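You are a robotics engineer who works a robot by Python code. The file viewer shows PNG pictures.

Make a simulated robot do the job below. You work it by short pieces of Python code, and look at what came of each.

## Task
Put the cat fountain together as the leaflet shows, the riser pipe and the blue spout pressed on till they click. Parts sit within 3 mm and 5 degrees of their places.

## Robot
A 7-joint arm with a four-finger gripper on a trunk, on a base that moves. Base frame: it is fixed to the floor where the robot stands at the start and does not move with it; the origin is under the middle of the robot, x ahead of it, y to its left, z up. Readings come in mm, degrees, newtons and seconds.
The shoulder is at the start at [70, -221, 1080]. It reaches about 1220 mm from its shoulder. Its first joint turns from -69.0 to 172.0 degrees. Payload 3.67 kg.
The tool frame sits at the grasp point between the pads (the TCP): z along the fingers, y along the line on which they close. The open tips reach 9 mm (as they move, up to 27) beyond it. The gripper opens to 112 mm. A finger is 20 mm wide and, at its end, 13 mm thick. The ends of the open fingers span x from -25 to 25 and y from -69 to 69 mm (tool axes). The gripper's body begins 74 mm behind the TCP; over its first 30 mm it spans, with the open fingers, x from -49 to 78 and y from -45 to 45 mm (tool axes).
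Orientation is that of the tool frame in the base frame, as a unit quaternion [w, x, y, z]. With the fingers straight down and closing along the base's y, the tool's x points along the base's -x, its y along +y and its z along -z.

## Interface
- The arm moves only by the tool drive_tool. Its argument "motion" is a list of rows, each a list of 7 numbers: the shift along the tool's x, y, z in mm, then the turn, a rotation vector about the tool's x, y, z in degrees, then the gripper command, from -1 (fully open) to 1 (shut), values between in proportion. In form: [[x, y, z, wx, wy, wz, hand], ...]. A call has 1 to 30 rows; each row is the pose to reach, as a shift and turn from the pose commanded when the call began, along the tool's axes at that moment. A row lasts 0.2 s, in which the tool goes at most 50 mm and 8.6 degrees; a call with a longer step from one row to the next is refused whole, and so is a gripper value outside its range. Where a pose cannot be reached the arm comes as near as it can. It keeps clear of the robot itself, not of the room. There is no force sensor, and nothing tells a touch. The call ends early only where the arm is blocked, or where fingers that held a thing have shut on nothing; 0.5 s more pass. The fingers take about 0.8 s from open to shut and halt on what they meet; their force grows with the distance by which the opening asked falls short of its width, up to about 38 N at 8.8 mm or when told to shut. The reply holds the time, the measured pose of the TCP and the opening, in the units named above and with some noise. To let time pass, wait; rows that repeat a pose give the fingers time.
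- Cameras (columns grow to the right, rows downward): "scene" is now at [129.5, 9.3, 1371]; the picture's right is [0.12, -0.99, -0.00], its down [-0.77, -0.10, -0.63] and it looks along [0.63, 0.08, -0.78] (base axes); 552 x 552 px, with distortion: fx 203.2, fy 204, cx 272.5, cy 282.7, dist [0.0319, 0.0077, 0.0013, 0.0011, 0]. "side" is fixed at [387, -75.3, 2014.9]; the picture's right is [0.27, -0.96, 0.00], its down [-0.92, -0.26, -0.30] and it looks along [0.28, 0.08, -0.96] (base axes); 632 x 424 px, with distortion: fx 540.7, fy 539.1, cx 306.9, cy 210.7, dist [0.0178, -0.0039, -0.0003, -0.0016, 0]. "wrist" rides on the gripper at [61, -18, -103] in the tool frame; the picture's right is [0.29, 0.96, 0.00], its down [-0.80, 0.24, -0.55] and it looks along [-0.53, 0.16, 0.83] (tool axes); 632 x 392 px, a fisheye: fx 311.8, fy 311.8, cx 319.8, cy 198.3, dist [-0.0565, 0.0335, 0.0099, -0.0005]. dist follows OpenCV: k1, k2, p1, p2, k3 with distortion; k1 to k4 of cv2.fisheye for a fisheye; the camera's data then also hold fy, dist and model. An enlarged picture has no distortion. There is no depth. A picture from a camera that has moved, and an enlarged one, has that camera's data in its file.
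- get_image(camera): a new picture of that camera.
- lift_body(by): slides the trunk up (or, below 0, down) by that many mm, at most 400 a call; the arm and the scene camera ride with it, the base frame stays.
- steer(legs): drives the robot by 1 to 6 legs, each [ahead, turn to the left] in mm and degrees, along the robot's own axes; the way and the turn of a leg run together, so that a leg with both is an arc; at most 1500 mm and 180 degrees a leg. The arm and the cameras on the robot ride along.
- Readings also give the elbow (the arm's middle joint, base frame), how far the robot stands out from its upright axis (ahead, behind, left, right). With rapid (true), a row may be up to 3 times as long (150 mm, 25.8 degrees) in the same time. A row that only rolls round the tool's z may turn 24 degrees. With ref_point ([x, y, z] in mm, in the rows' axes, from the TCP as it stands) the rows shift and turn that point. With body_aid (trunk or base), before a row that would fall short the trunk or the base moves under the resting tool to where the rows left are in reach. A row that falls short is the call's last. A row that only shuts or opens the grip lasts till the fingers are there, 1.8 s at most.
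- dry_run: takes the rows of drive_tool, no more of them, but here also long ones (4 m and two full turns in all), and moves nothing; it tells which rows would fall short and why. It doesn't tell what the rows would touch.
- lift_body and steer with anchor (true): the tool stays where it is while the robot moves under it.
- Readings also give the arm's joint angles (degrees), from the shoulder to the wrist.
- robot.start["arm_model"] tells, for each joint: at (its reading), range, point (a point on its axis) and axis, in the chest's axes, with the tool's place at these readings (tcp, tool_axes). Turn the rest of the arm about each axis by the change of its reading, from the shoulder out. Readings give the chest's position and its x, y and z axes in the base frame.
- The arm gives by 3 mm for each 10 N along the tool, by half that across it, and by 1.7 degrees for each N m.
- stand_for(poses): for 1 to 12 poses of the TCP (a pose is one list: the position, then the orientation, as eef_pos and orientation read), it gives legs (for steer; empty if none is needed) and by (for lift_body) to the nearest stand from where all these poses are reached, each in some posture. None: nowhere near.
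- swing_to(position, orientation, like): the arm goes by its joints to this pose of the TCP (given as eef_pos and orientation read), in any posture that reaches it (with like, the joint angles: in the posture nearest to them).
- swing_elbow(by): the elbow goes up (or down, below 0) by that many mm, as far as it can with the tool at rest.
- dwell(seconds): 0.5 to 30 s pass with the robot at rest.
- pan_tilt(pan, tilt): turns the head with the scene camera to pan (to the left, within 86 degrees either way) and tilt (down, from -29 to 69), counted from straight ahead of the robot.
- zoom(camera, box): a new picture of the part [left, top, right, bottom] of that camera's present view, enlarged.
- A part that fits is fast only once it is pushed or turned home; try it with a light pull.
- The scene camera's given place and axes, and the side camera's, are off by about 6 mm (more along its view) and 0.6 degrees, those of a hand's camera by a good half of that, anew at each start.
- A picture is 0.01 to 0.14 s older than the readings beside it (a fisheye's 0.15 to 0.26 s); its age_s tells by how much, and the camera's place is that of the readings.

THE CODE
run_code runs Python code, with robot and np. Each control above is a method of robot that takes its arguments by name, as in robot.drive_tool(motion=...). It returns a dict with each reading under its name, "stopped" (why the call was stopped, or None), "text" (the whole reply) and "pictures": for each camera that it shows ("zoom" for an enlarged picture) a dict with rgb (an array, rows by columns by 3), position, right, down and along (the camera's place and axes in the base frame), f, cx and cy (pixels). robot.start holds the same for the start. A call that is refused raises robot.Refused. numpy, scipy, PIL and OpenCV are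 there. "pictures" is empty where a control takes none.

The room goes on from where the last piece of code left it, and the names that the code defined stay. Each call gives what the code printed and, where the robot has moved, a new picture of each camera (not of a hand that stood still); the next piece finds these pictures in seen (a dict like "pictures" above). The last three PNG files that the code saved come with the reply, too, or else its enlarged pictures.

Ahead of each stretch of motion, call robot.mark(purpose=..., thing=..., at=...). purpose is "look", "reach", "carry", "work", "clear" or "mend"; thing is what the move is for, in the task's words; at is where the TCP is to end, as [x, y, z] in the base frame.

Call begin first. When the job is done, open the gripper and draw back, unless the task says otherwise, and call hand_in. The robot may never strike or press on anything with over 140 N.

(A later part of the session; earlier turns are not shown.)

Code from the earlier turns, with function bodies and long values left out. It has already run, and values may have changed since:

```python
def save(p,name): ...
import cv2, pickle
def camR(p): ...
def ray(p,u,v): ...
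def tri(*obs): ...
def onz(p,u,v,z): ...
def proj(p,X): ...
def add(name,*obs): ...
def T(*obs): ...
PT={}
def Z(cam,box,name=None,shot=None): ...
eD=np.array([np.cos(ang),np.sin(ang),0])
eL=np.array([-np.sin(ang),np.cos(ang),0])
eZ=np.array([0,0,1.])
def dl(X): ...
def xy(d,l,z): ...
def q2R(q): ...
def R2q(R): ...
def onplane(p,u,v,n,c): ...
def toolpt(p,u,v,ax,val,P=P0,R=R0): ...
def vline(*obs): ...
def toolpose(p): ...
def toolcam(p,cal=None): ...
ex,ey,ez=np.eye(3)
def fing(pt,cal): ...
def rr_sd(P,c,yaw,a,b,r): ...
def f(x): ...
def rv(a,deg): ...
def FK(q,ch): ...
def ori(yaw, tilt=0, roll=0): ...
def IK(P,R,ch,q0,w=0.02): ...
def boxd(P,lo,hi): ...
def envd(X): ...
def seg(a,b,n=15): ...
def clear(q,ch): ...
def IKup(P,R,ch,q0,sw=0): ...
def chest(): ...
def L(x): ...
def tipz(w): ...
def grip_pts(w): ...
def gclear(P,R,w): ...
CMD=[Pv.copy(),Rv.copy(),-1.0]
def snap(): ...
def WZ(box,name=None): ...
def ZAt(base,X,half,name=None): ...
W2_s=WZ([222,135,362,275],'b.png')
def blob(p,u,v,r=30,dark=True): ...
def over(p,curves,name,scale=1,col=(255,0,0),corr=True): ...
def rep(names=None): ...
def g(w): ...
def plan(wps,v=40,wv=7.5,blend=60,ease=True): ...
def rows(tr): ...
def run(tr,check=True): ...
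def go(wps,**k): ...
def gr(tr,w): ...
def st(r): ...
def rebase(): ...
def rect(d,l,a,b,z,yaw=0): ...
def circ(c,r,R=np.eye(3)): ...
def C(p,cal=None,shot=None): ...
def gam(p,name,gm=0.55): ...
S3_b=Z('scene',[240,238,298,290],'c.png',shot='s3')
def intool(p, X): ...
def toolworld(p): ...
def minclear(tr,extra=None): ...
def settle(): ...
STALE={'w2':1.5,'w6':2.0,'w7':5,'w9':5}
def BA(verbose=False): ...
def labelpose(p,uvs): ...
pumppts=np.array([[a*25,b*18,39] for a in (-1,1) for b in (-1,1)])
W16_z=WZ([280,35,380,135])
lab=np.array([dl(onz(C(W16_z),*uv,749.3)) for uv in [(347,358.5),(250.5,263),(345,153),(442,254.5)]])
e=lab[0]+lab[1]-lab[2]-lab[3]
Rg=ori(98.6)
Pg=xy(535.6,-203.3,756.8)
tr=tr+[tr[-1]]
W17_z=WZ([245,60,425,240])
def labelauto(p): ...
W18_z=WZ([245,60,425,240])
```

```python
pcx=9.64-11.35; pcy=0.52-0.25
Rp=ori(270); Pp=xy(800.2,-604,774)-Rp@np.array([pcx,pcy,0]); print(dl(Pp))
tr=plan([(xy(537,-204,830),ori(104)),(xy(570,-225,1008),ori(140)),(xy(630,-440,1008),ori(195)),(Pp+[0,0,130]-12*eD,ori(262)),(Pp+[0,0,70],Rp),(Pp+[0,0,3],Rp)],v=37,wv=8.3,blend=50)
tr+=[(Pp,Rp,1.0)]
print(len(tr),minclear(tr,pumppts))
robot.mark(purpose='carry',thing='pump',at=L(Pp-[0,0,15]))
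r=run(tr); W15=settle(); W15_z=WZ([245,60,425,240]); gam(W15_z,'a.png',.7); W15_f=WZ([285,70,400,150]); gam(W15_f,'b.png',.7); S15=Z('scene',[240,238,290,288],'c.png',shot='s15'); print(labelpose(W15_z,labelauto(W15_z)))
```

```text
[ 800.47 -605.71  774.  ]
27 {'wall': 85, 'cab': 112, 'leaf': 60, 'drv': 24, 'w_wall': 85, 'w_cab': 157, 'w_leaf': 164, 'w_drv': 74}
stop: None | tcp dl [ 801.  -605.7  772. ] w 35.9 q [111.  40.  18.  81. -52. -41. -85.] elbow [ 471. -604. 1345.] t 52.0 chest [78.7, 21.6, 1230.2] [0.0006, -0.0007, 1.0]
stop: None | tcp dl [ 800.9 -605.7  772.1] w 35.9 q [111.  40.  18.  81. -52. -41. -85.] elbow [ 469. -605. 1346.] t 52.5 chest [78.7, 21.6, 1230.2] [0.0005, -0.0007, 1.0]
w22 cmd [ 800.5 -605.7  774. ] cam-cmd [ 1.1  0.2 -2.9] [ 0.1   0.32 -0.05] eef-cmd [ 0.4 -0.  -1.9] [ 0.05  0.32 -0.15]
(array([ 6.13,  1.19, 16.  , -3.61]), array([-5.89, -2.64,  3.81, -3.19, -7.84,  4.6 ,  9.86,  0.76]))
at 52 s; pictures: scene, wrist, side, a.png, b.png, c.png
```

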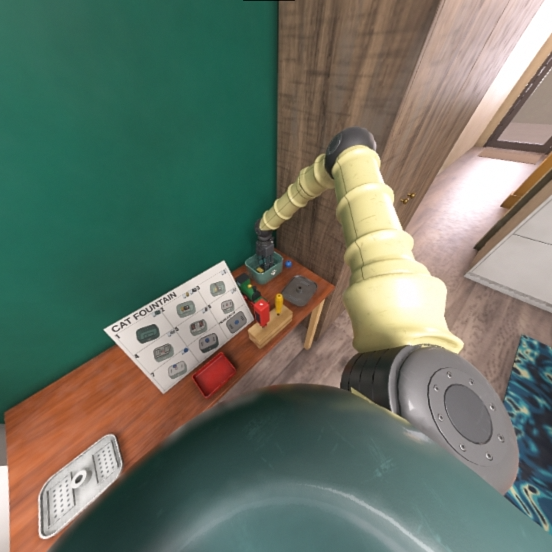

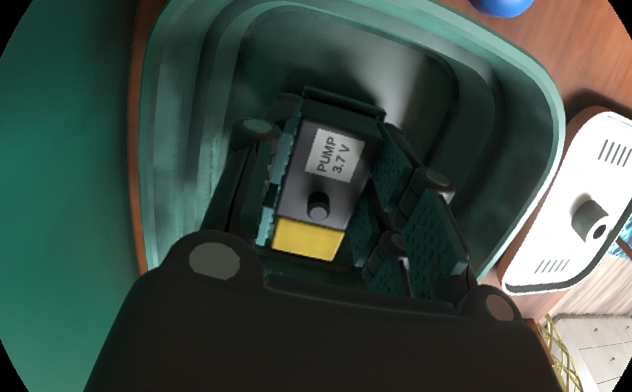

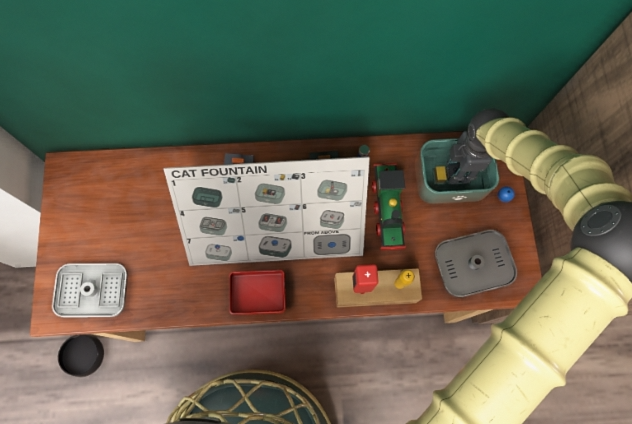

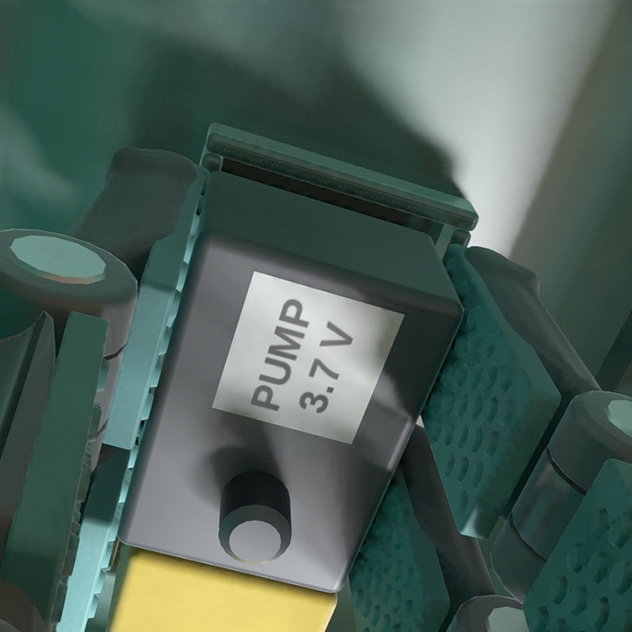

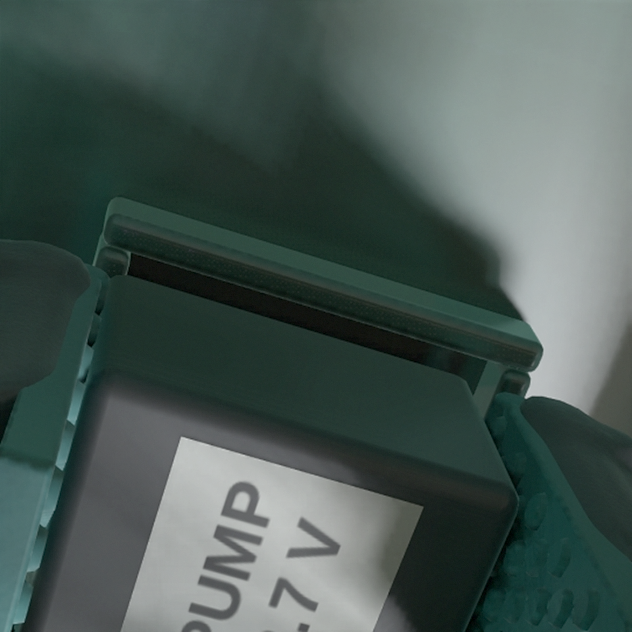

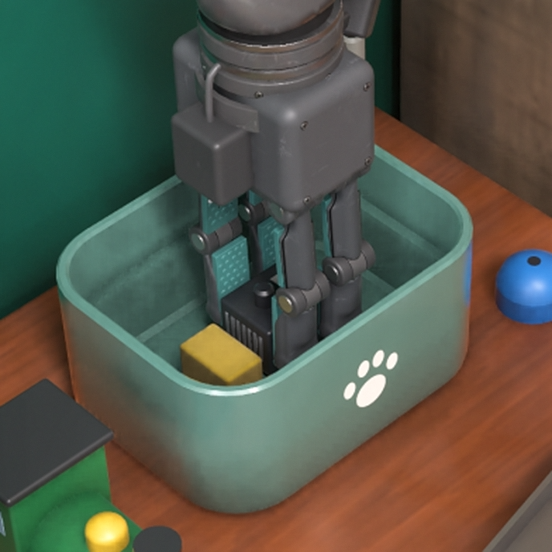

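```python
tc=toolcam(W15_f)
for z in (38,39.5,41):
    BR=onplane(tc,116,250,ez,z); FR=onplane(tc,517,373,ez,z); print(z,BR,FR,np.linalg.norm(BR-FR),'inner',onplane(tc,129,253,ez,z+.5),onplane(tc,503,368,ez,z+.5),'outer',onplane(tc,106,226,ez,z+.5),onplane(tc,540,360,ez,z+.5))
print('pump bottom',onplane(tc,113,272,ez,35.3),onplane(tc,467,378,ez,35.3),'top',onplane(tc,523,495,ez,7.7))
tc=toolcam(W15_z); print('back top',onplane(tc,117,542,ez,7.7),onplane(tc,343,594,ez,7.7))
D15=Z('side',[430,155,490,195],'a.png')
```

```text
38 [ 23.24 -16.73  38.  ] [23.3  22.31 38.  ] 39.038626655428914 inner [ 23.19 -15.52  38.5 ] [23.23 21.01 38.5 ] outer [ 24.87 -18.13  38.5 ] [24.94 24.02 38.5 ]
39.5 [ 22.85 -16.68  39.5 ] [22.91 22.76 39.5 ] 39.4439754772931 inner [ 22.8  -15.46  40.  ] [22.84 21.44 40.  ] outer [ 24.5 -18.1  40. ] [24.57 24.49 40.  ]
41 [ 22.46 -16.64  41.  ] [22.52 23.21 41.  ] 39.84932429915729 inner [ 22.42 -15.4   41.5 ] [22.45 21.88 41.5 ] outer [ 24.13 -18.07  41.5 ] [24.2  24.96 41.5 ]
pump bottom [ 22.02 -16.56  35.3 ] [22.23 17.27 35.3 ] top [22.4  17.52  7.7 ]
back top [-26.11 -16.57   7.7 ] [-25.74  18.3    7.7 ]
at 52 s; pictures: a.png
```

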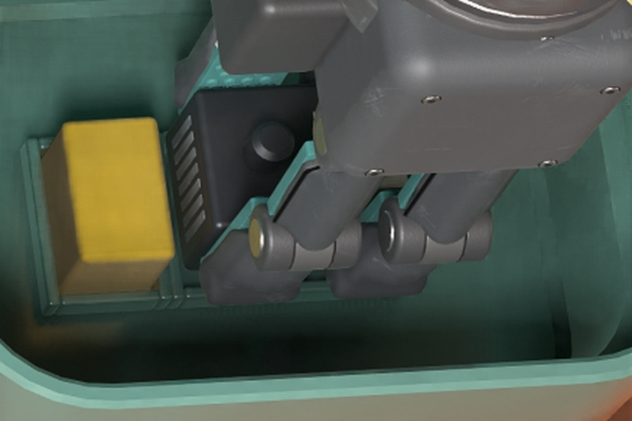

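```python
CMD[0]=CMD[0]+[0,0,-2.2]
d_,l_=797.85,-604.8
r=run([(xy(d_,l_,z),Rp,1.0) for z in (771,770,769,767.5,766,764.5,764)])
W19=snap(); W19_f=WZ([285,70,400,150]); gam(W19_f,'b.png',.6); D15=Z('side',[430,155,490,195],'a.png')
```

```text
stop: None | tcp dl [ 797.9 -604.6  770. ] w 35.9 q [111.  40.  18.  81. -52. -40. -85.] elbow [ 471. -604. 1342.] t 54.0 chest [78.5, 21.4, 1230.3] [-0.0002, -0.0006, 1.0]
w23 cmd [ 797.8 -604.8  764. ] cam-cmd [ 0.4 -0.5  5.6] [ 0.18  0.23 -0.08] eef-cmd [0.1 0.2 6. ] [ 0.12  0.23 -0.15]
at 54 s; pictures: scene, wrist, side, b.png, a.png
```

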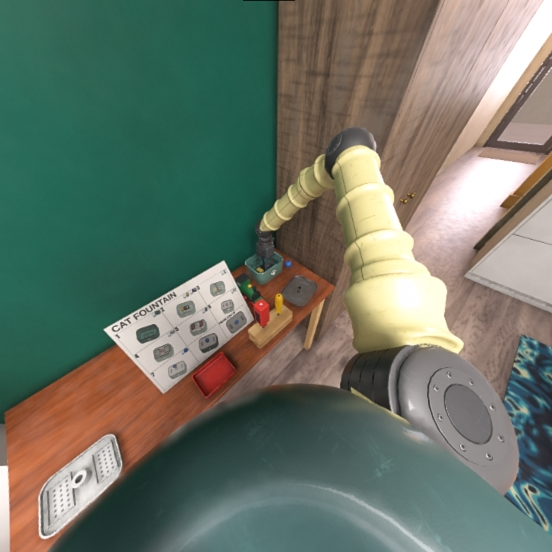

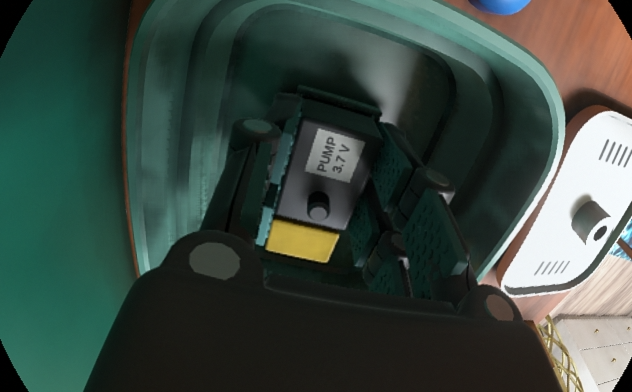

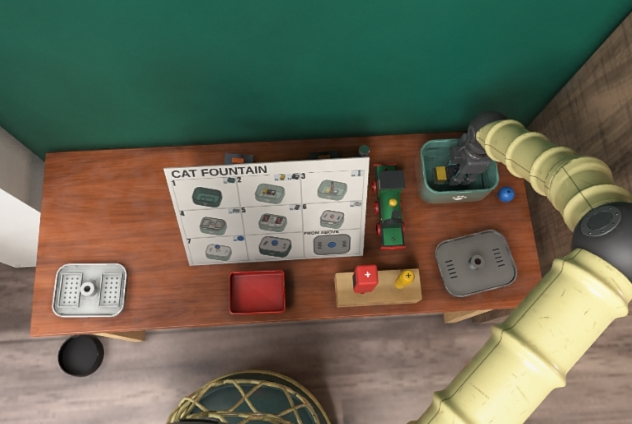

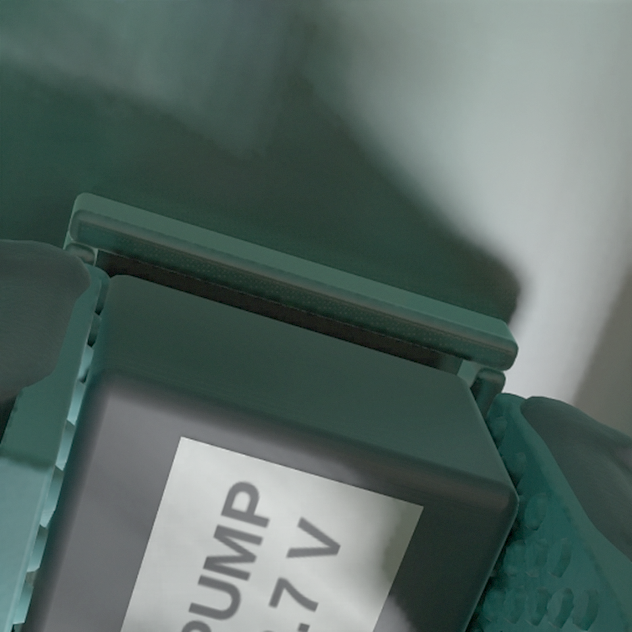

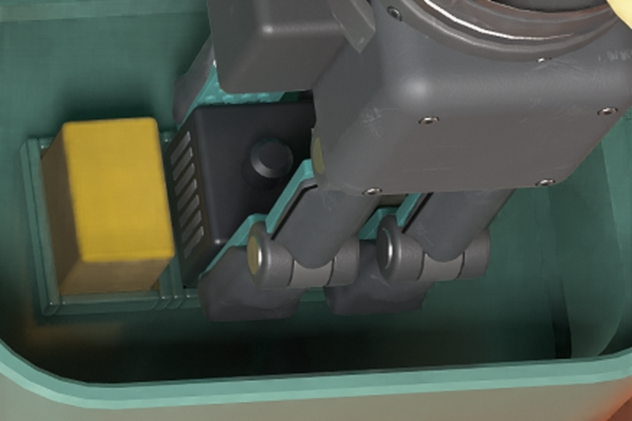

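```python
tc=toolcam(W19_f)
for z in (35.3,37):
    BR=onplane(tc,85,245,ez,z); FR=onplane(tc,491,368,ez,z); print(z,BR,FR,np.linalg.norm(BR-FR),'inner',onplane(tc,98,249,ez,z+.5),onplane(tc,478,363,ez,z+.5),'pump',onplane(tc,113,272,ez,z),onplane(tc,467,378,ez,z))
r=run([(xy(d_+a,l_+b,z),Rp,1.0) for a,b,z in [(0,0,768.3),(0,-.5,768.6),(0,-1.0,768.4),(0,-1.4,768),(0,-1.4,767.3),(0,-1.1,766.5)]])
W19=snap(); W19_f=WZ([285,70,400,150]); gam(W19_f,'b.png',.6); D15=Z('side',[430,155,490,195],'a.png')
```

```text
35.3 [ 23.56 -19.54  35.3 ] [23.74 19.02 35.3 ] 38.56229096709328 inner [ 23.43 -18.35  35.8 ] [23.7  17.83 35.8 ] pump [ 22.02 -16.56  35.3 ] [22.23 17.27 35.3 ]
37 [ 23.12 -19.52  37.  ] [23.3 19.5 37. ] 39.024723737620604 inner [ 22.99 -18.31  37.5 ] [23.25 18.3  37.5 ] pump [ 21.56 -16.51  37.  ] [21.77 17.73 37.  ]
stop: None | tcp dl [ 797.7 -605.8  770.2] w 35.9 q [111.  40.  18.  81. -52. -40. -85.] elbow [ 473. -605. 1346.] t 55.5 chest [78.6, 21.5, 1230.7] [0.0004, -0.0004, 1.0]
w24 cmd [ 797.8 -605.9  766.5] cam-cmd [0.  0.8 3.5] [-0.04  0.35 -0.01] eef-cmd [-0.1  0.1  3.7] [-0.11  0.35  0.17]
at 56 s; pictures: scene, wrist, side, b.png, a.png
```

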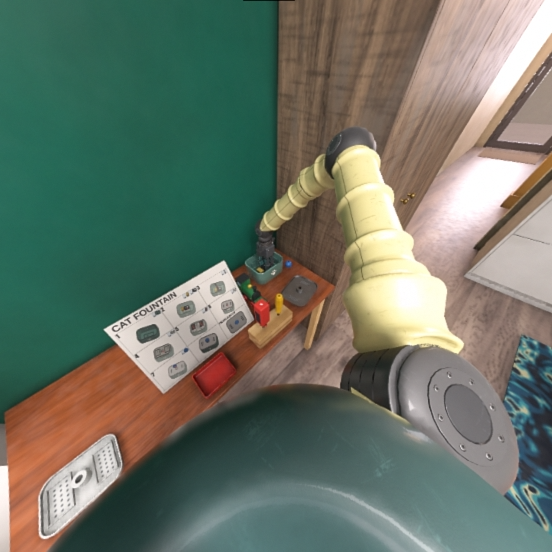

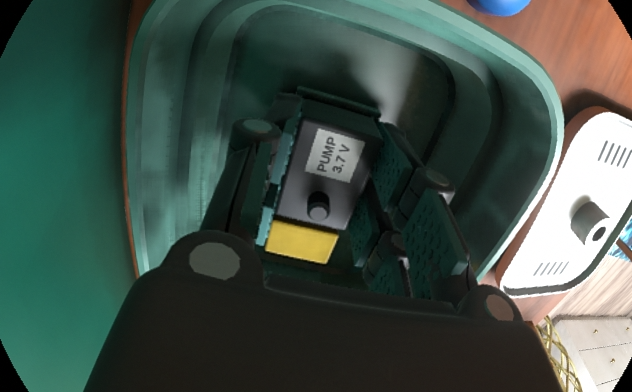

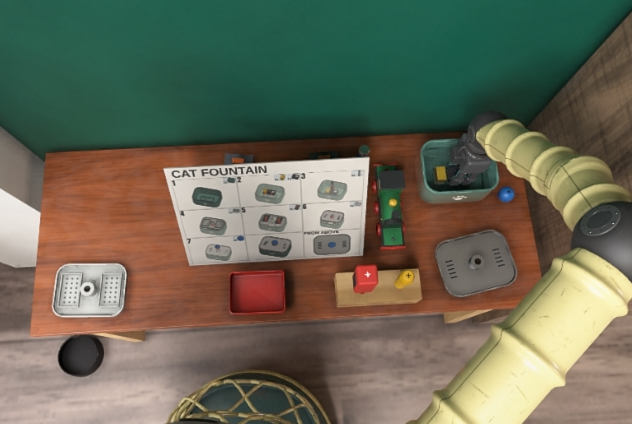

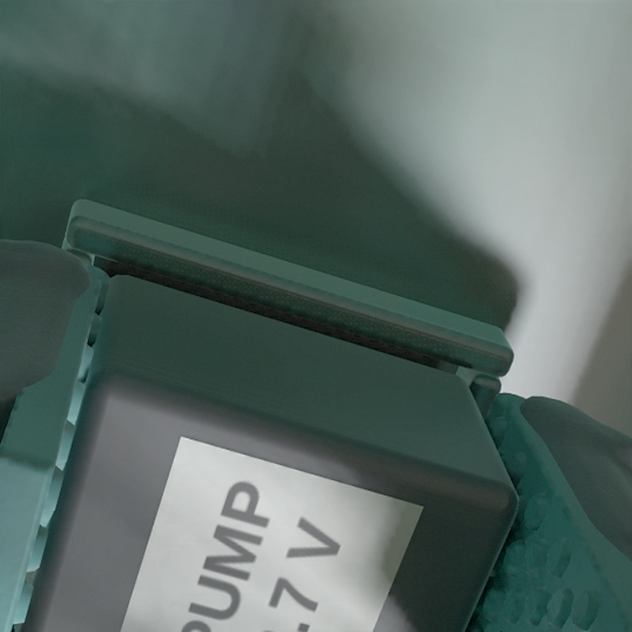

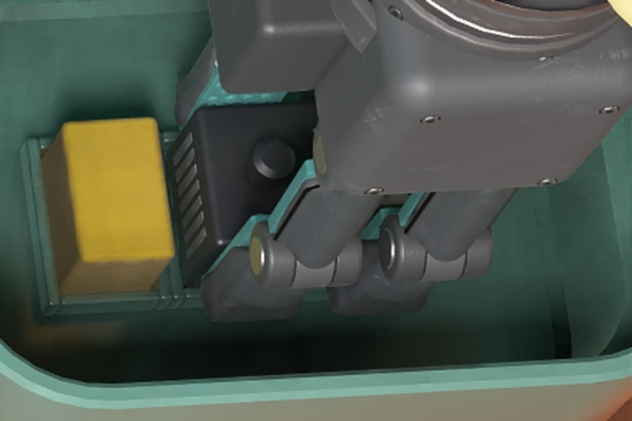

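```python
l_=-605.8
r=run([(xy(d_+a,l_+b,z),Rp,1.0) for a,b,z in [(0.3,0,768.8),(0.7,0,768.8),(1.1,0,768.5),(1.5,0,768),(1.5,0,767),(1.3,0,766)]])
W19=snap(); W19_f=WZ([285,70,400,150]); gam(W19_f,'b.png',.6); D15=Z('side',[430,155,490,195],'a.png')
```

```text
stop: None | tcp dl [ 798.7 -605.8  766.9] w 35.9 q [111.  40.  18.  81. -52. -40. -85.] elbow [ 474. -605. 1343.] t 57.1 chest [78.8, 21.2, 1230.7] [0.0006, -0.0006, 1.0]
w25 cmd [ 799.2 -605.8  766. ] cam-cmd [0.3 0.8 1.5] [0.07 0.4  0.03] eef-cmd [-0.5  0.   0.9] [0.05 0.32 0.17]
at 57 s; pictures: scene, wrist, side, b.png, a.png
```

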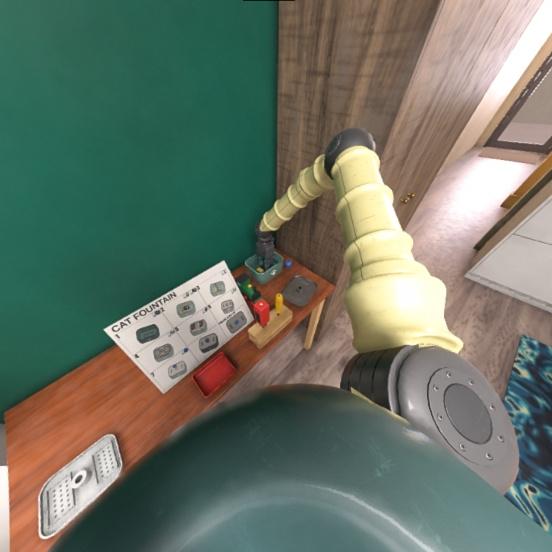

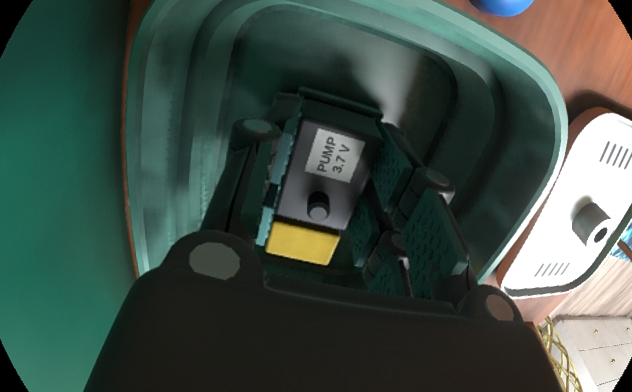

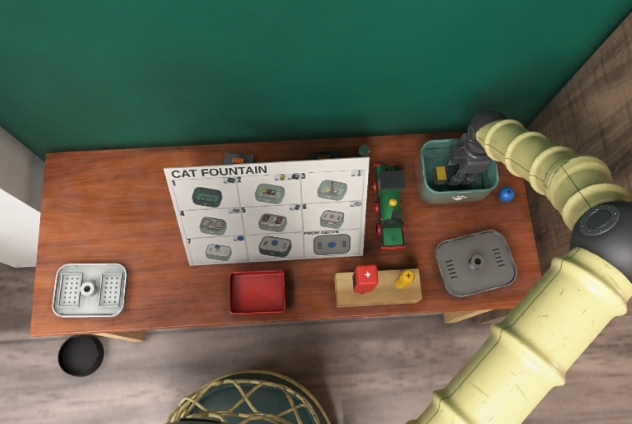

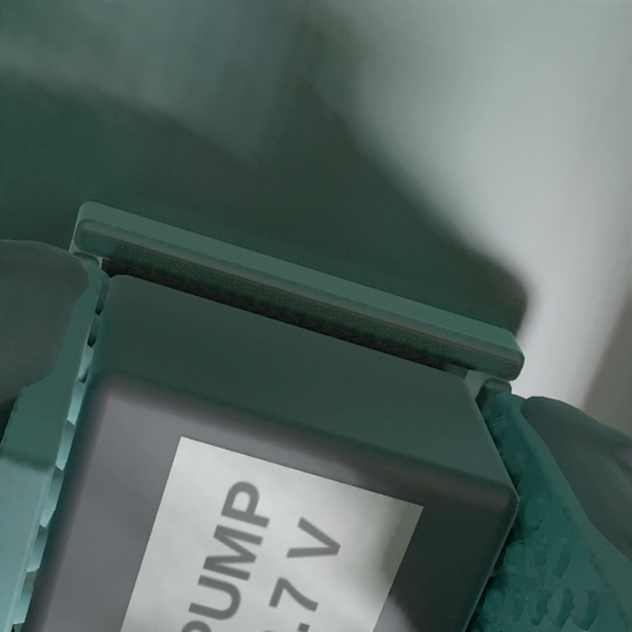

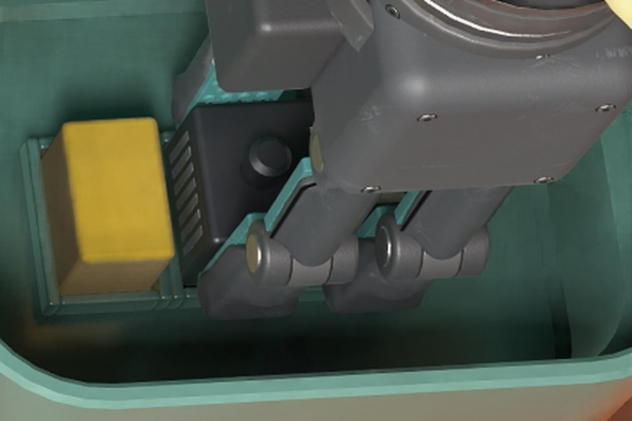

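```python
r=run([(xy(799.0,-605.6,z),Rp,1.0) for z in (764,762,760.6,760.3)]); W20=snap()
robot.mark(purpose='clear',thing='pump',at=L(xy(799,-605.6,860)))
r=run(gr([],46)); W20=snap(); W20_z=WZ([245,60,425,240]); gam(W20_z,'a.png',.6); D20=Z('side',[430,155,490,195],'b.png')
def cylr(p,a,b,X):
    out=[]
    for uv in (a,b):
        o,d=ray(C(p),*uv); n=np.cross(d,eZ); n/=np.linalg.norm(n); out.append((np.array(X)-o)@n)
    return out
print('pipe',cylr(W2_s,(462,500),(511,500),PT['pipe_top']),'flange',cylr(W2_s,(446,375),(516,378),PT['pipe_top']))
print('spout',cylr(S3_b,(426,278),(493,278),PT['spout_hole']))
```

```text
stop: None | tcp dl [ 798.9 -606.5  764.1] w 35.9 q [111.  40.  18.  81. -52. -40. -85.] elbow [ 473. -603. 1342.] t 58.0 chest [78.1, 21.4, 1230.8] [-0.0001, -0.0004, 1.0]
w26 cmd [ 799.  -605.6  760.3] cam-cmd [ 0.  -0.4  2.8] [-0.17  0.03  0.05] eef-cmd [-0.1 -0.9  3.8] [-0.23  0.12  0.01]
stop: None | tcp dl [ 797.8 -605.3  760.8] w 46.4 q [110.  40.  18.  81. -52. -40. -85.] elbow [ 478. -605. 1337.] t 58.6 chest [78.2, 20.8, 1230.3] [0.0008, -0.0009, 1.0]
w27 cmd [ 799.  -605.6  760.3] cam-cmd [-1.4 -0.2  0.9] [-0.12  0.09  0.1 ] eef-cmd [-1.2  0.3  0.5] [-0.07  0.09  0.01]
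pipe [np.float64(-6.850655357476379), np.float64(7.100955577363822)] flange [np.float64(-11.310884469174143), np.float64(11.111653604483571)]
spout [np.float64(17.86429498581639), np.float64(-21.82138977109493)]
at 59 s; pictures: scene, wrist, side, a.png, b.png
```

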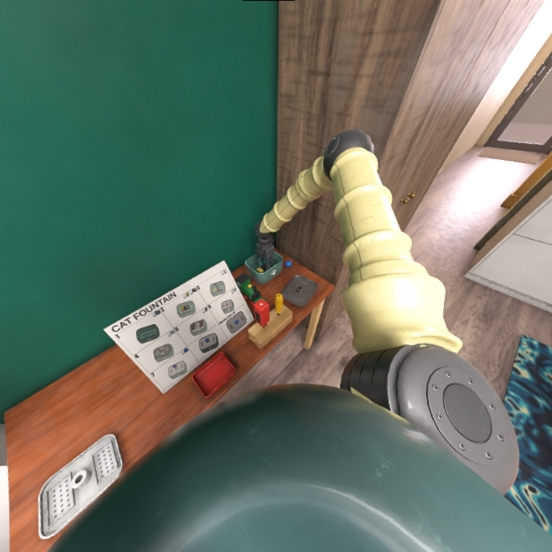

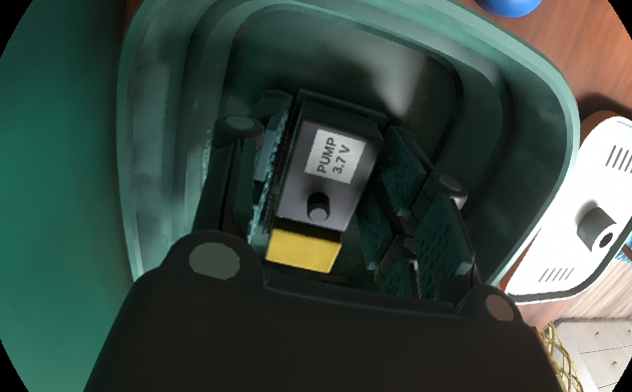

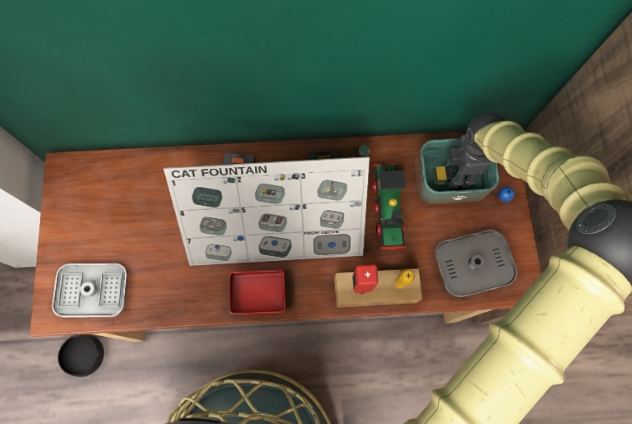

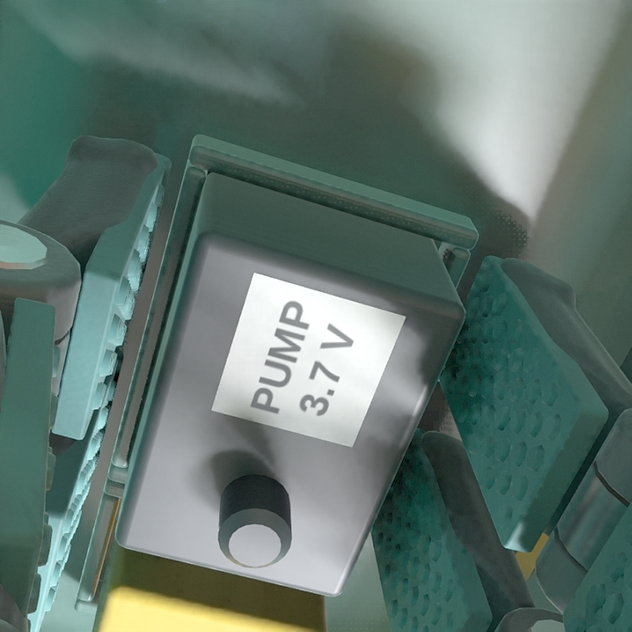

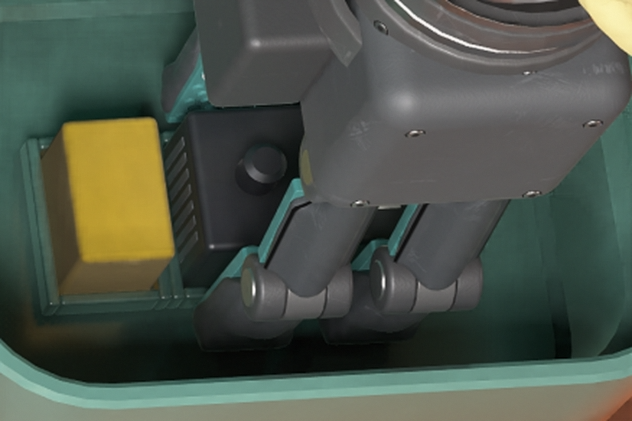

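```python
Rg=ori(180); Pg=xy(882.3-14.5,-729.3,805)
robot.mark(purpose='reach',thing='riser pipe',at=L(Pg))
tr=plan([(xy(799,-605.6,800),Rp,46),(xy(801,-612,872),ori(255),42),(xy(845,-715,880),ori(186),32),(xy(864,-729.3,852),Rg,30)],v=36,wv=8.3,blend=30)
tr+=[(xy(865,-729.3,849),Rg,g(30))]
print(len(tr),minclear(tr))
r=run(tr); W21=settle(); W21_z=WZ([245,90,425,270]); gam(W21_z,'a.png',.8); S21=Z('scene',[240,200,330,290],'b.png',shot='s21'); D21=Z('side',[410,118,530,212],'c.png')
```

```text
15 {'wall': 16, 'cab': 34, 'leaf': 211, 'drv': 241, 'w_wall': 20, 'w_cab': 34, 'w_leaf': 214, 'w_drv': 261}
stop: None | tcp dl [ 864.7 -731.   850.4] w 30.2 q [111.  35.   8.  59. -25. -51. -21.] elbow [ 503. -570. 1350.] t 62.0 chest [77.7, 21.1, 1230.2] [0.0004, -0.0006, 1.0]
stop: None | tcp dl [ 864.8 -731.   850.4] w 30.2 q [111.  35.   8.  59. -25. -51. -21.] elbow [ 501. -572. 1348.] t 62.5 chest [77.8, 21.0, 1230.2] [0.0005, -0.0007, 1.0]
w28 cmd [ 865.  -729.3  849. ] cam-cmd [-0.3 -0.8  0.9] [-0.02  0.02  0.16] eef-cmd [-0.2 -1.7  1.4] [0.   0.   0.39]
at 62 s; pictures: scene, wrist, side, a.png, b.png, c.png
```

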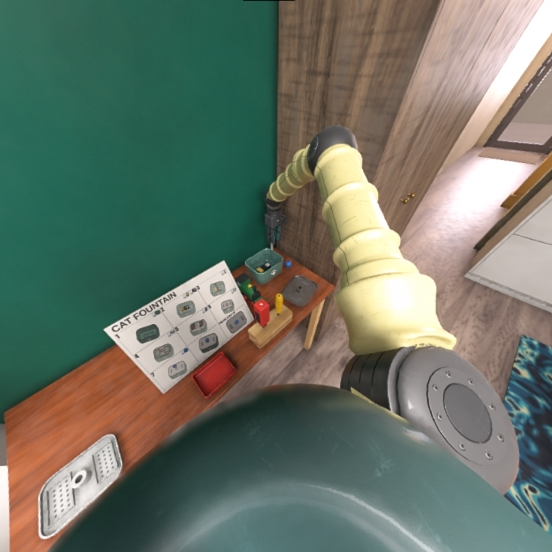

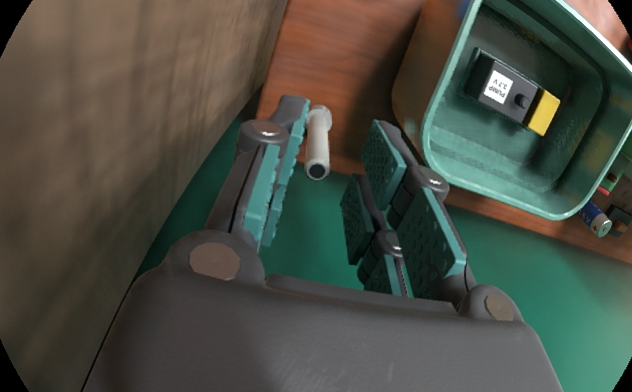

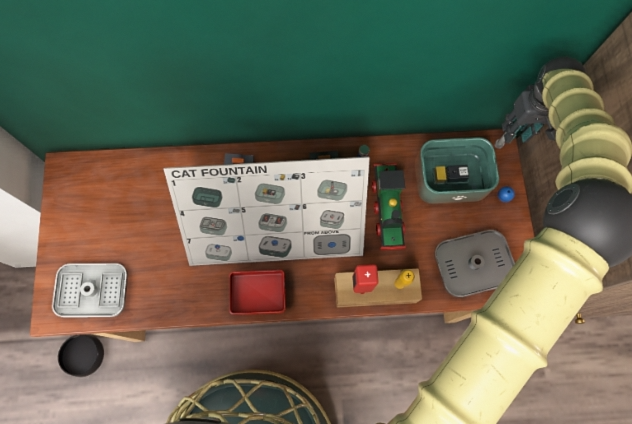

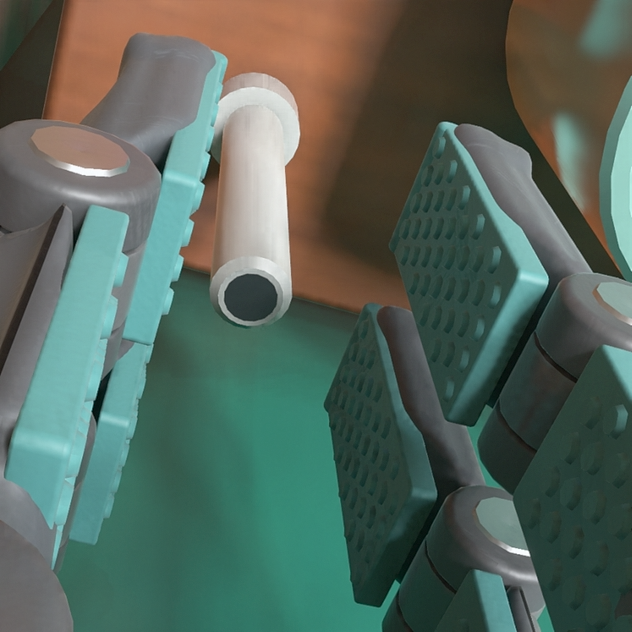

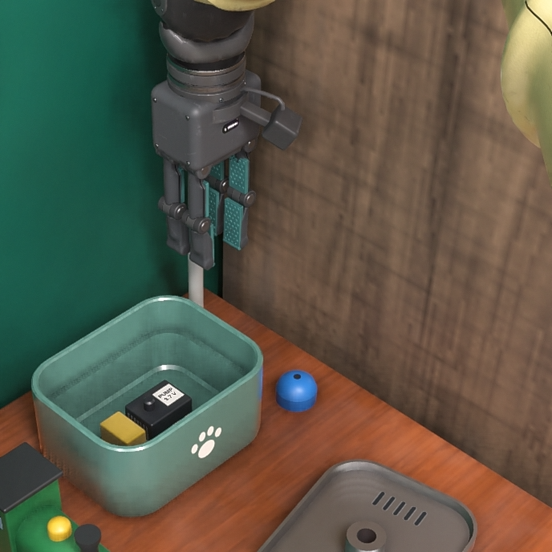

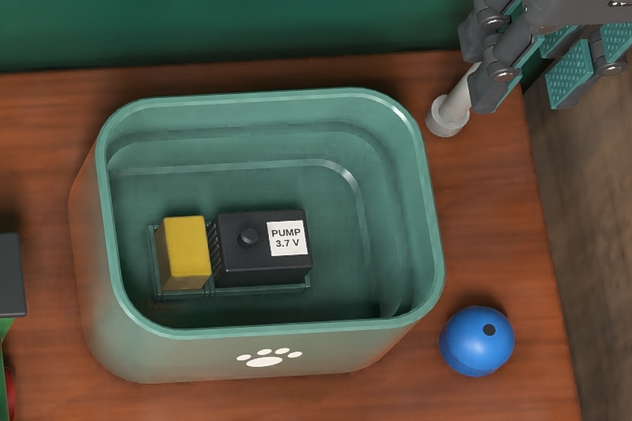

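```python
W21_n=WZ([470,55,560,145]); gam(W21_n,'a.png',.6); S21_n=Z('scene',[250,252,280,282],shot='s21'); gam(S21_n,'b.png',.6); D21_n=Z('side',[432,155,484,190]); gam(D21_n,'c.png',.6)
b=blob(W21_z,250,297,40); print(b,dl(onz(C(W21_z),*b,809.4)),intool(W21,onz(C(W21_z),*b,809.4)))
```

```text
(np.float64(250.58131313131312), np.float64(297.31767676767674)) [ 881.12 -729.41  809.4 ] [-16.44   0.64  40.47]
at 62 s; pictures: a.png, b.png, c.png
```

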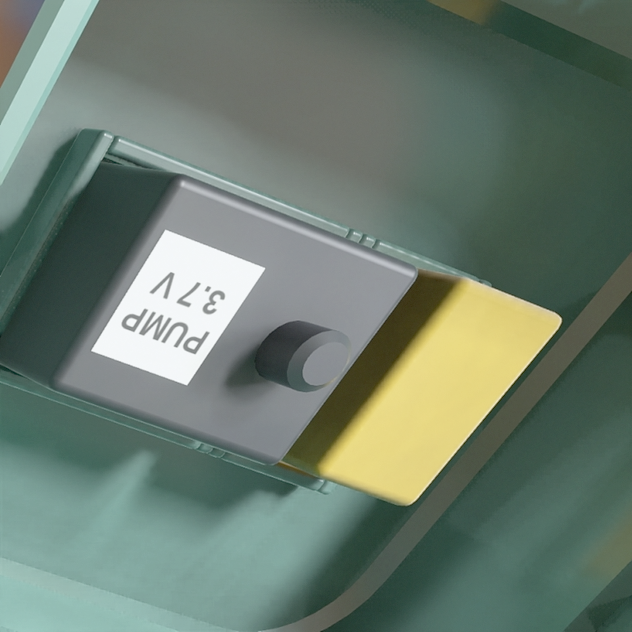

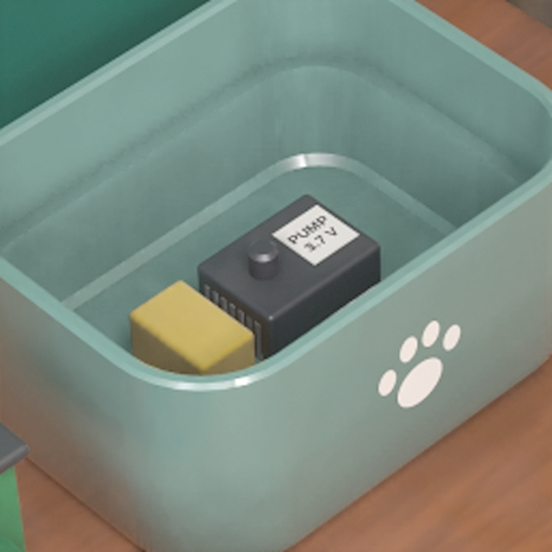

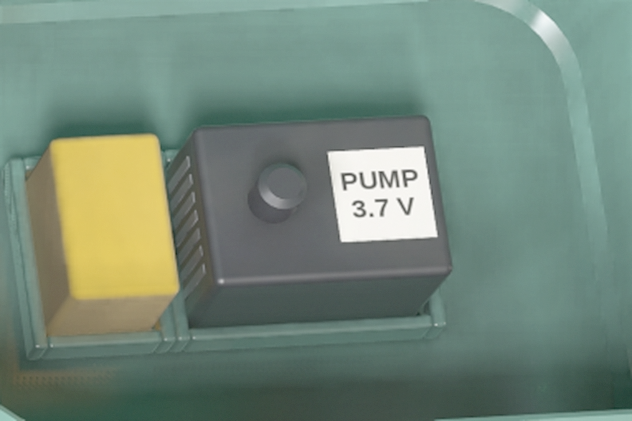

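```python
add('pipe_top',(W21_z,*b))
add('noz2',(W21_n,326,364),(D21_n,284,185),(W20_z,255,546))
for i,(a,c,e) in enumerate([((266,267),(340.5,242),(352,446)),((187,385.5),(327.5,151.5),(211.5,411)),((91,351),(424.5,147),(254,273)),((164.5,230.5),(438,237),(405.5,317))]): add('lb%d'%i,(W21_n,*a),(D21_n,*c),(W20_z,*e))
W21_n['sig']=1.5; D21_n['sig']=1.5; W20_z['sig']=1.5; STALE['w27']=2
BA(); rep(['noz2','lb0','lb1','lb2','lb3','pipe_top','spout_hole','pkFR','lid_hub','tray_hub'])
X=intool(W21,PT['pipe_top']); print(X,dl(toolworld(W21)[0]))
CMD[0]=toolworld(W21)[0].copy()
Pg=PT['pipe_top']-14.3*eD+[0,0,-5]; print(dl(Pg))
tr=plan([(Pg+[0,0,36],Rg),(Pg,Rg)],v=16,blend=5); tr+=[tr[-1]]
r=run(tr); W22=snap(); W22_z=WZ([245,90,425,270]); gam(W22_z,'a.png',.8); S22=Z('scene',[250,215,300,265],'b.png',shot='s22')
```

```text
cost 49.97055160869678 180
{'scene': array([-0.18,  0.5 , 11.96, -0.1 , -0.54,  0.2 ]), 'side': array([ 0.38,  0.96,  3.93, -0.44,  0.19,  0.25]), 'wrist': array([-3.01,  1.67, -4.19,  0.01,  0.01, -0.15]), 'stA': array([ 0.79,  0.85, -0.04,  0.  ,  0.  , -0.07]), 'stB': array([-0.23,  0.48,  0.06, -0.  , -0.  , -0.01])}
{'w0': array([-0.04,  0.07, -0.09,  0.09,  0.03, -0.03]), 'w1': array([-0.41, -0.11,  0.58,  0.02,  0.03,  0.01]), 'w2': array([ 0.87,  0.36, -0.37,  0.01, -0.02, -0.06]), 'w6': array([-0.64, -1.82,  0.92, -0.11, -0.05, -0.08]), 'w7': array([ 0.05,  1.44,  0.35,  0.03,  0.  , -0.08]), 'w9': array([-0.42, -0.03,  3.33, -0.07,  0.06,  0.09]), 'w16': array([ 0.34,  0.4 , -0.43,  0.02, -0.01,  0.03]), 'w12': array([-0.76, -0.26, -0.77, -0.03,  0.03,  0.07]), 'w28': array([-0.02,  0.02,  0.53, -0.02, -0.01,  0.07]), 'w27': array([ 2.26,  0.5 ,  0.85,  0.04, -0.05, -0.04])}
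noz2 [ 799.5 -592.4  764.4] [0.6, 0.7, 0.1]
lb0 [ 789.6 -605.5  754.6] [1.0, 0.9, 0.9]
lb1 [ 809.6 -605.5  755. ] [0.4, 0.3, 0.5]
lb2 [ 809.6 -625.6  755. ] [0.4, 0.8, 0.3]
lb3 [ 789.8 -625.6  754.9] [0.7, 0.7, 0.6]
pipe_top [ 881.3 -729.5  809.3] [0.7, 1.2, 1.2, 1.1, 0.6]
spout_hole [ 744.  -723.8  743.4] [1.2, 0.9, 0.2, 0.4, 0.9, 0.9]
pkFR [ 779.5 -629.4  731.2] [0.5, 1.6, 1.1, 1.3]
lid_hub [ 572.4 -618.5  750.1] [0.4, 0.3, 0.6, 0.1]
tray_hub [560.4 298.9 749.3] [0.2, 0.2]
[-16.66   0.52  41.13] [ 864.64 -730.03  850.4 ]
[ 866.99 -729.47  804.26]
stop: None | tcp dl [ 866.4 -729.4  803.8] w 30.2 q [106.  34.   9.  57. -24. -50. -22.] elbow [ 514. -566. 1312.] t 64.0 chest [77.8, 21.1, 1230.2] [0.0005, -0.0007, 1.0]
w29 cmd [ 867.  -729.5  804.3] cam-cmd [-0.7  0.3 -0.1] [0.04 0.04 0.2 ] eef-cmd [-0.6  0.1 -0.5] [0.   0.   0.39]
at 64 s; pictures: scene, wrist, side, a.png, b.png
```

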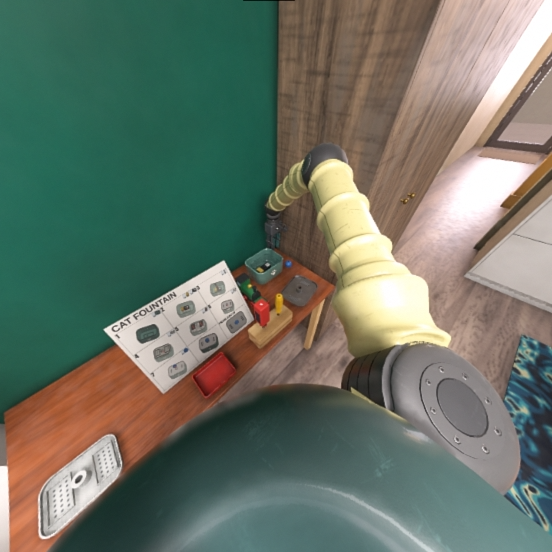

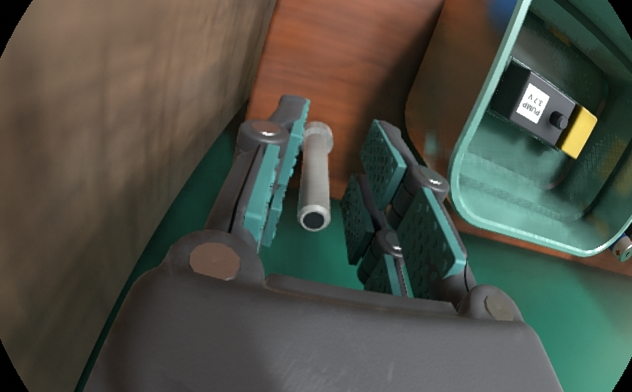

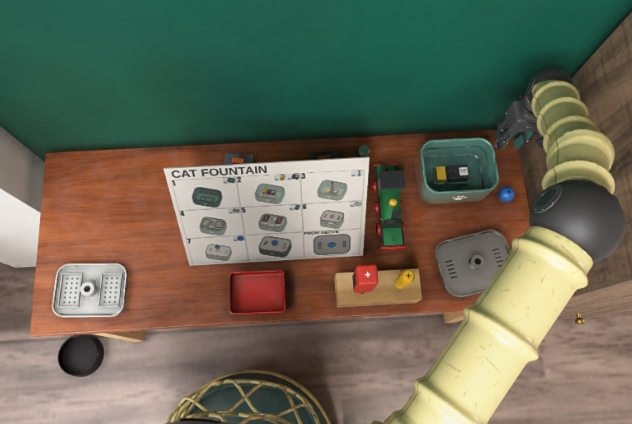

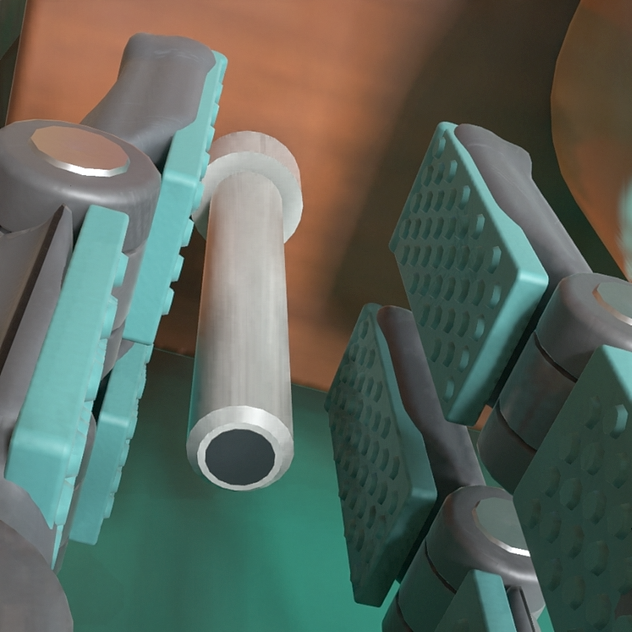

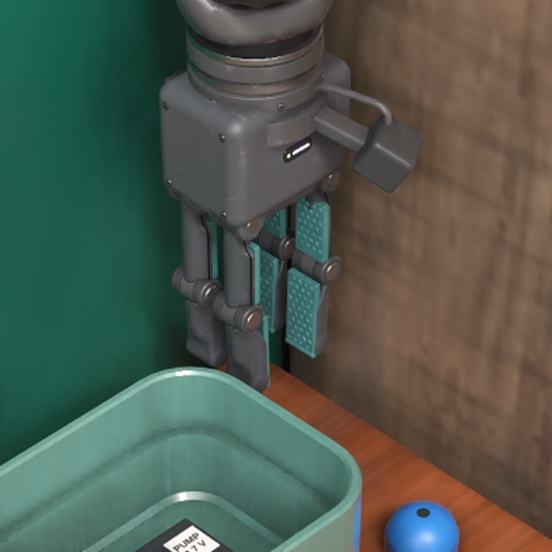

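```python
b=blob(W22_z,240,457,50); print(onplane(toolcam(W22_z),*b,ez,-5.2))
r=run(gr(gr(gr([],18),0),0)); W23=snap(); W23_z=WZ([245,90,425,270]); gam(W23_z,'a.png',.8); S22=Z('scene',[250,215,300,265],'b.png',shot='s22'); D23=Z('side',[485,100,545,155],'c.png')
```

```text
[-14.79  -1.11  -5.2 ]
stop: None | tcp dl [ 867.  -728.9  805.1] w 14.5 q [106.  34.   9.  57. -24. -50. -22.] elbow [ 514. -568. 1313.] t 65.1 chest [77.7, 21.1, 1230.2] [0.0004, -0.0006, 1.0]
w30 cmd [ 867.  -729.5  804.3] cam-cmd [-0.6  0.2  1.5] [ 0.08 -0.08  0.31] eef-cmd [0.  0.6 0.8] [0.02 0.11 0.28]
at 65 s; pictures: scene, wrist, side, a.png, b.png, c.png
```

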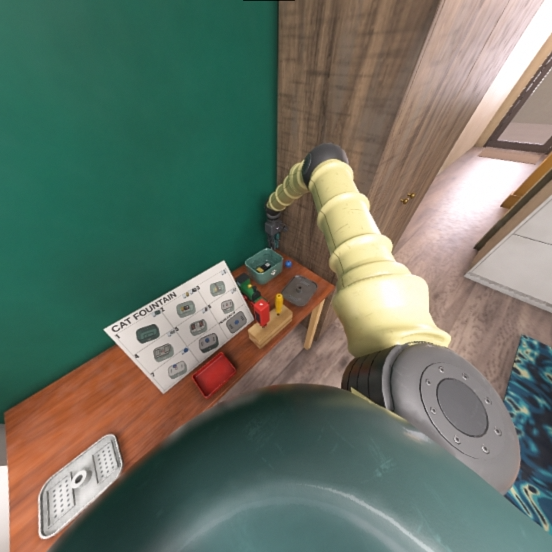

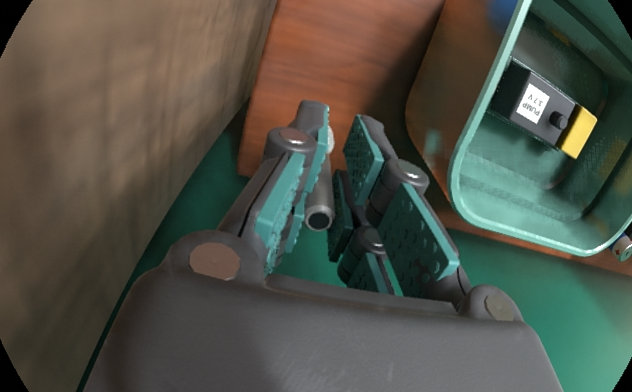

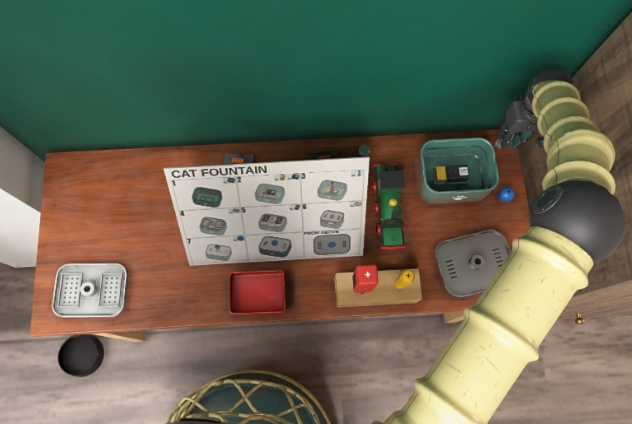

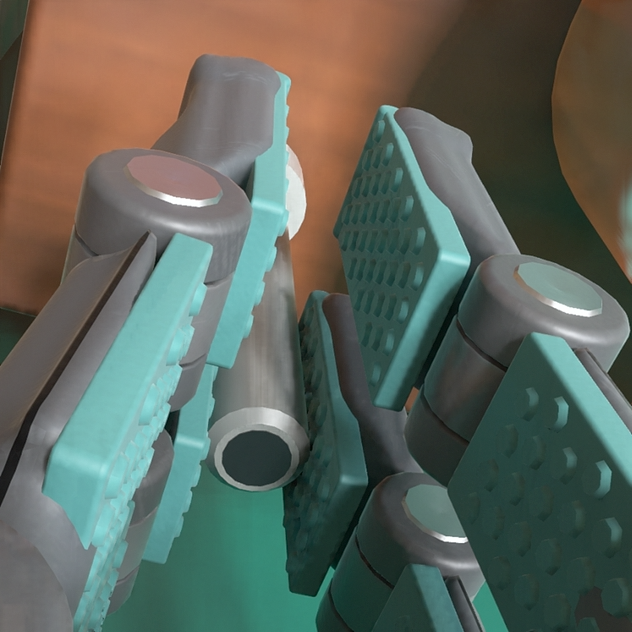

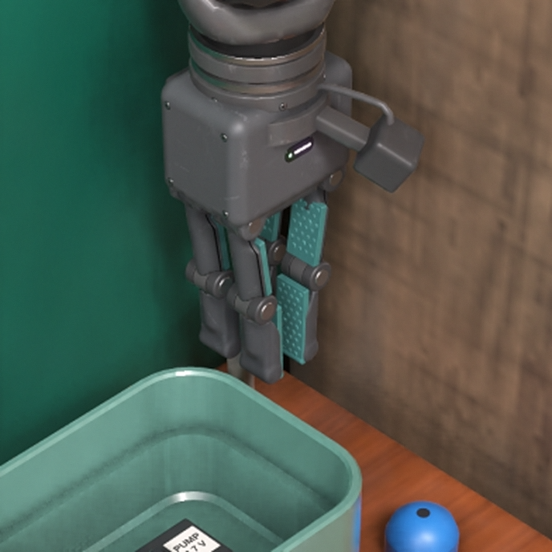

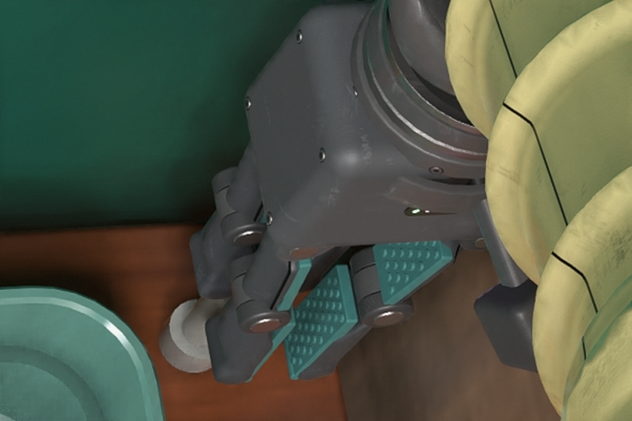

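```python
b=blob(W23_z,257,457,50); print(onplane(toolcam(W23_z),*b,ez,-4.3))
Pp=PT['noz2']-14.9*eD+0.4*eL+[0,0,90.3]; print(dl(Pp))
robot.mark(purpose='carry',thing='riser pipe',at=L(Pp-[0,0,15]))
tr=plan([(CMD[0]+[0,0,25],Rg),(xy(858,-722,912),Rg),(Pp+[0,0,60],Rg),(Pp+[0,0,2],Rg)],v=30,blend=28); tr+=[(Pp,Rg,1.0)]
print([np.round(dl(t[0])).tolist() for t in tr])
r=run(tr); W24=settle(); W24_z=WZ([245,90,425,270]); W24_n=WZ([255,85,385,215]); gam(W24_n,'a.png',.7); S24=Z('scene',[250,250,280,280],shot='s24'); gam(S24,'b.png',.7); D24=Z('side',[432,155,484,190]); gam(D24,'c.png',.7)
b=blob(W24_z,257,457,50); print(onplane(toolcam(W24_z),*b,ez,-4.3))
```

```text
[-14.91   3.18  -4.3 ]
[ 784.59 -592.02  854.68]
[[867.0, -729.0, 818.0], [865.0, -728.0, 846.0], [862.0, -726.0, 873.0], [858.0, -720.0, 900.0], [846.0, -700.0, 912.0], [832.0, -676.0, 913.0], [819.0, -652.0, 913.0], [805.0, -628.0, 914.0], [791.0, -604.0, 912.0], [785.0, -592.0, 890.0], [785.0, -592.0, 868.0], [785.0, -592.0, 857.0], [785.0, -592.0, 855.0]]
stop: None | tcp dl [ 785.2 -591.9  854.3] w 14.5 q [124.  30.   0.  88. -29. -35.  -8.] elbow [ 486. -536. 1448.] t 68.1 chest [77.8, 21.0, 1230.3] [0.0005, -0.0008, 1.0]
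stop: None | tcp dl [ 785.2 -591.7  854.6] w 14.5 q [124.  30.   0.  88. -29. -35.  -8.] elbow [ 486. -536. 1448.] t 68.6 chest [77.8, 21.1, 1230.3] [0.0005, -0.0006, 1.0]
w31 cmd [ 784.6 -592.   854.7] cam-cmd [-0.4  1.3  0.8] [0.19 0.14 0.26] eef-cmd [ 0.6  0.4 -0.1] [0.04 0.23 0.28]
[-14.9    3.12  -4.3 ]
at 69 s; pictures: scene, wrist, side, a.png, b.png, c.png
```

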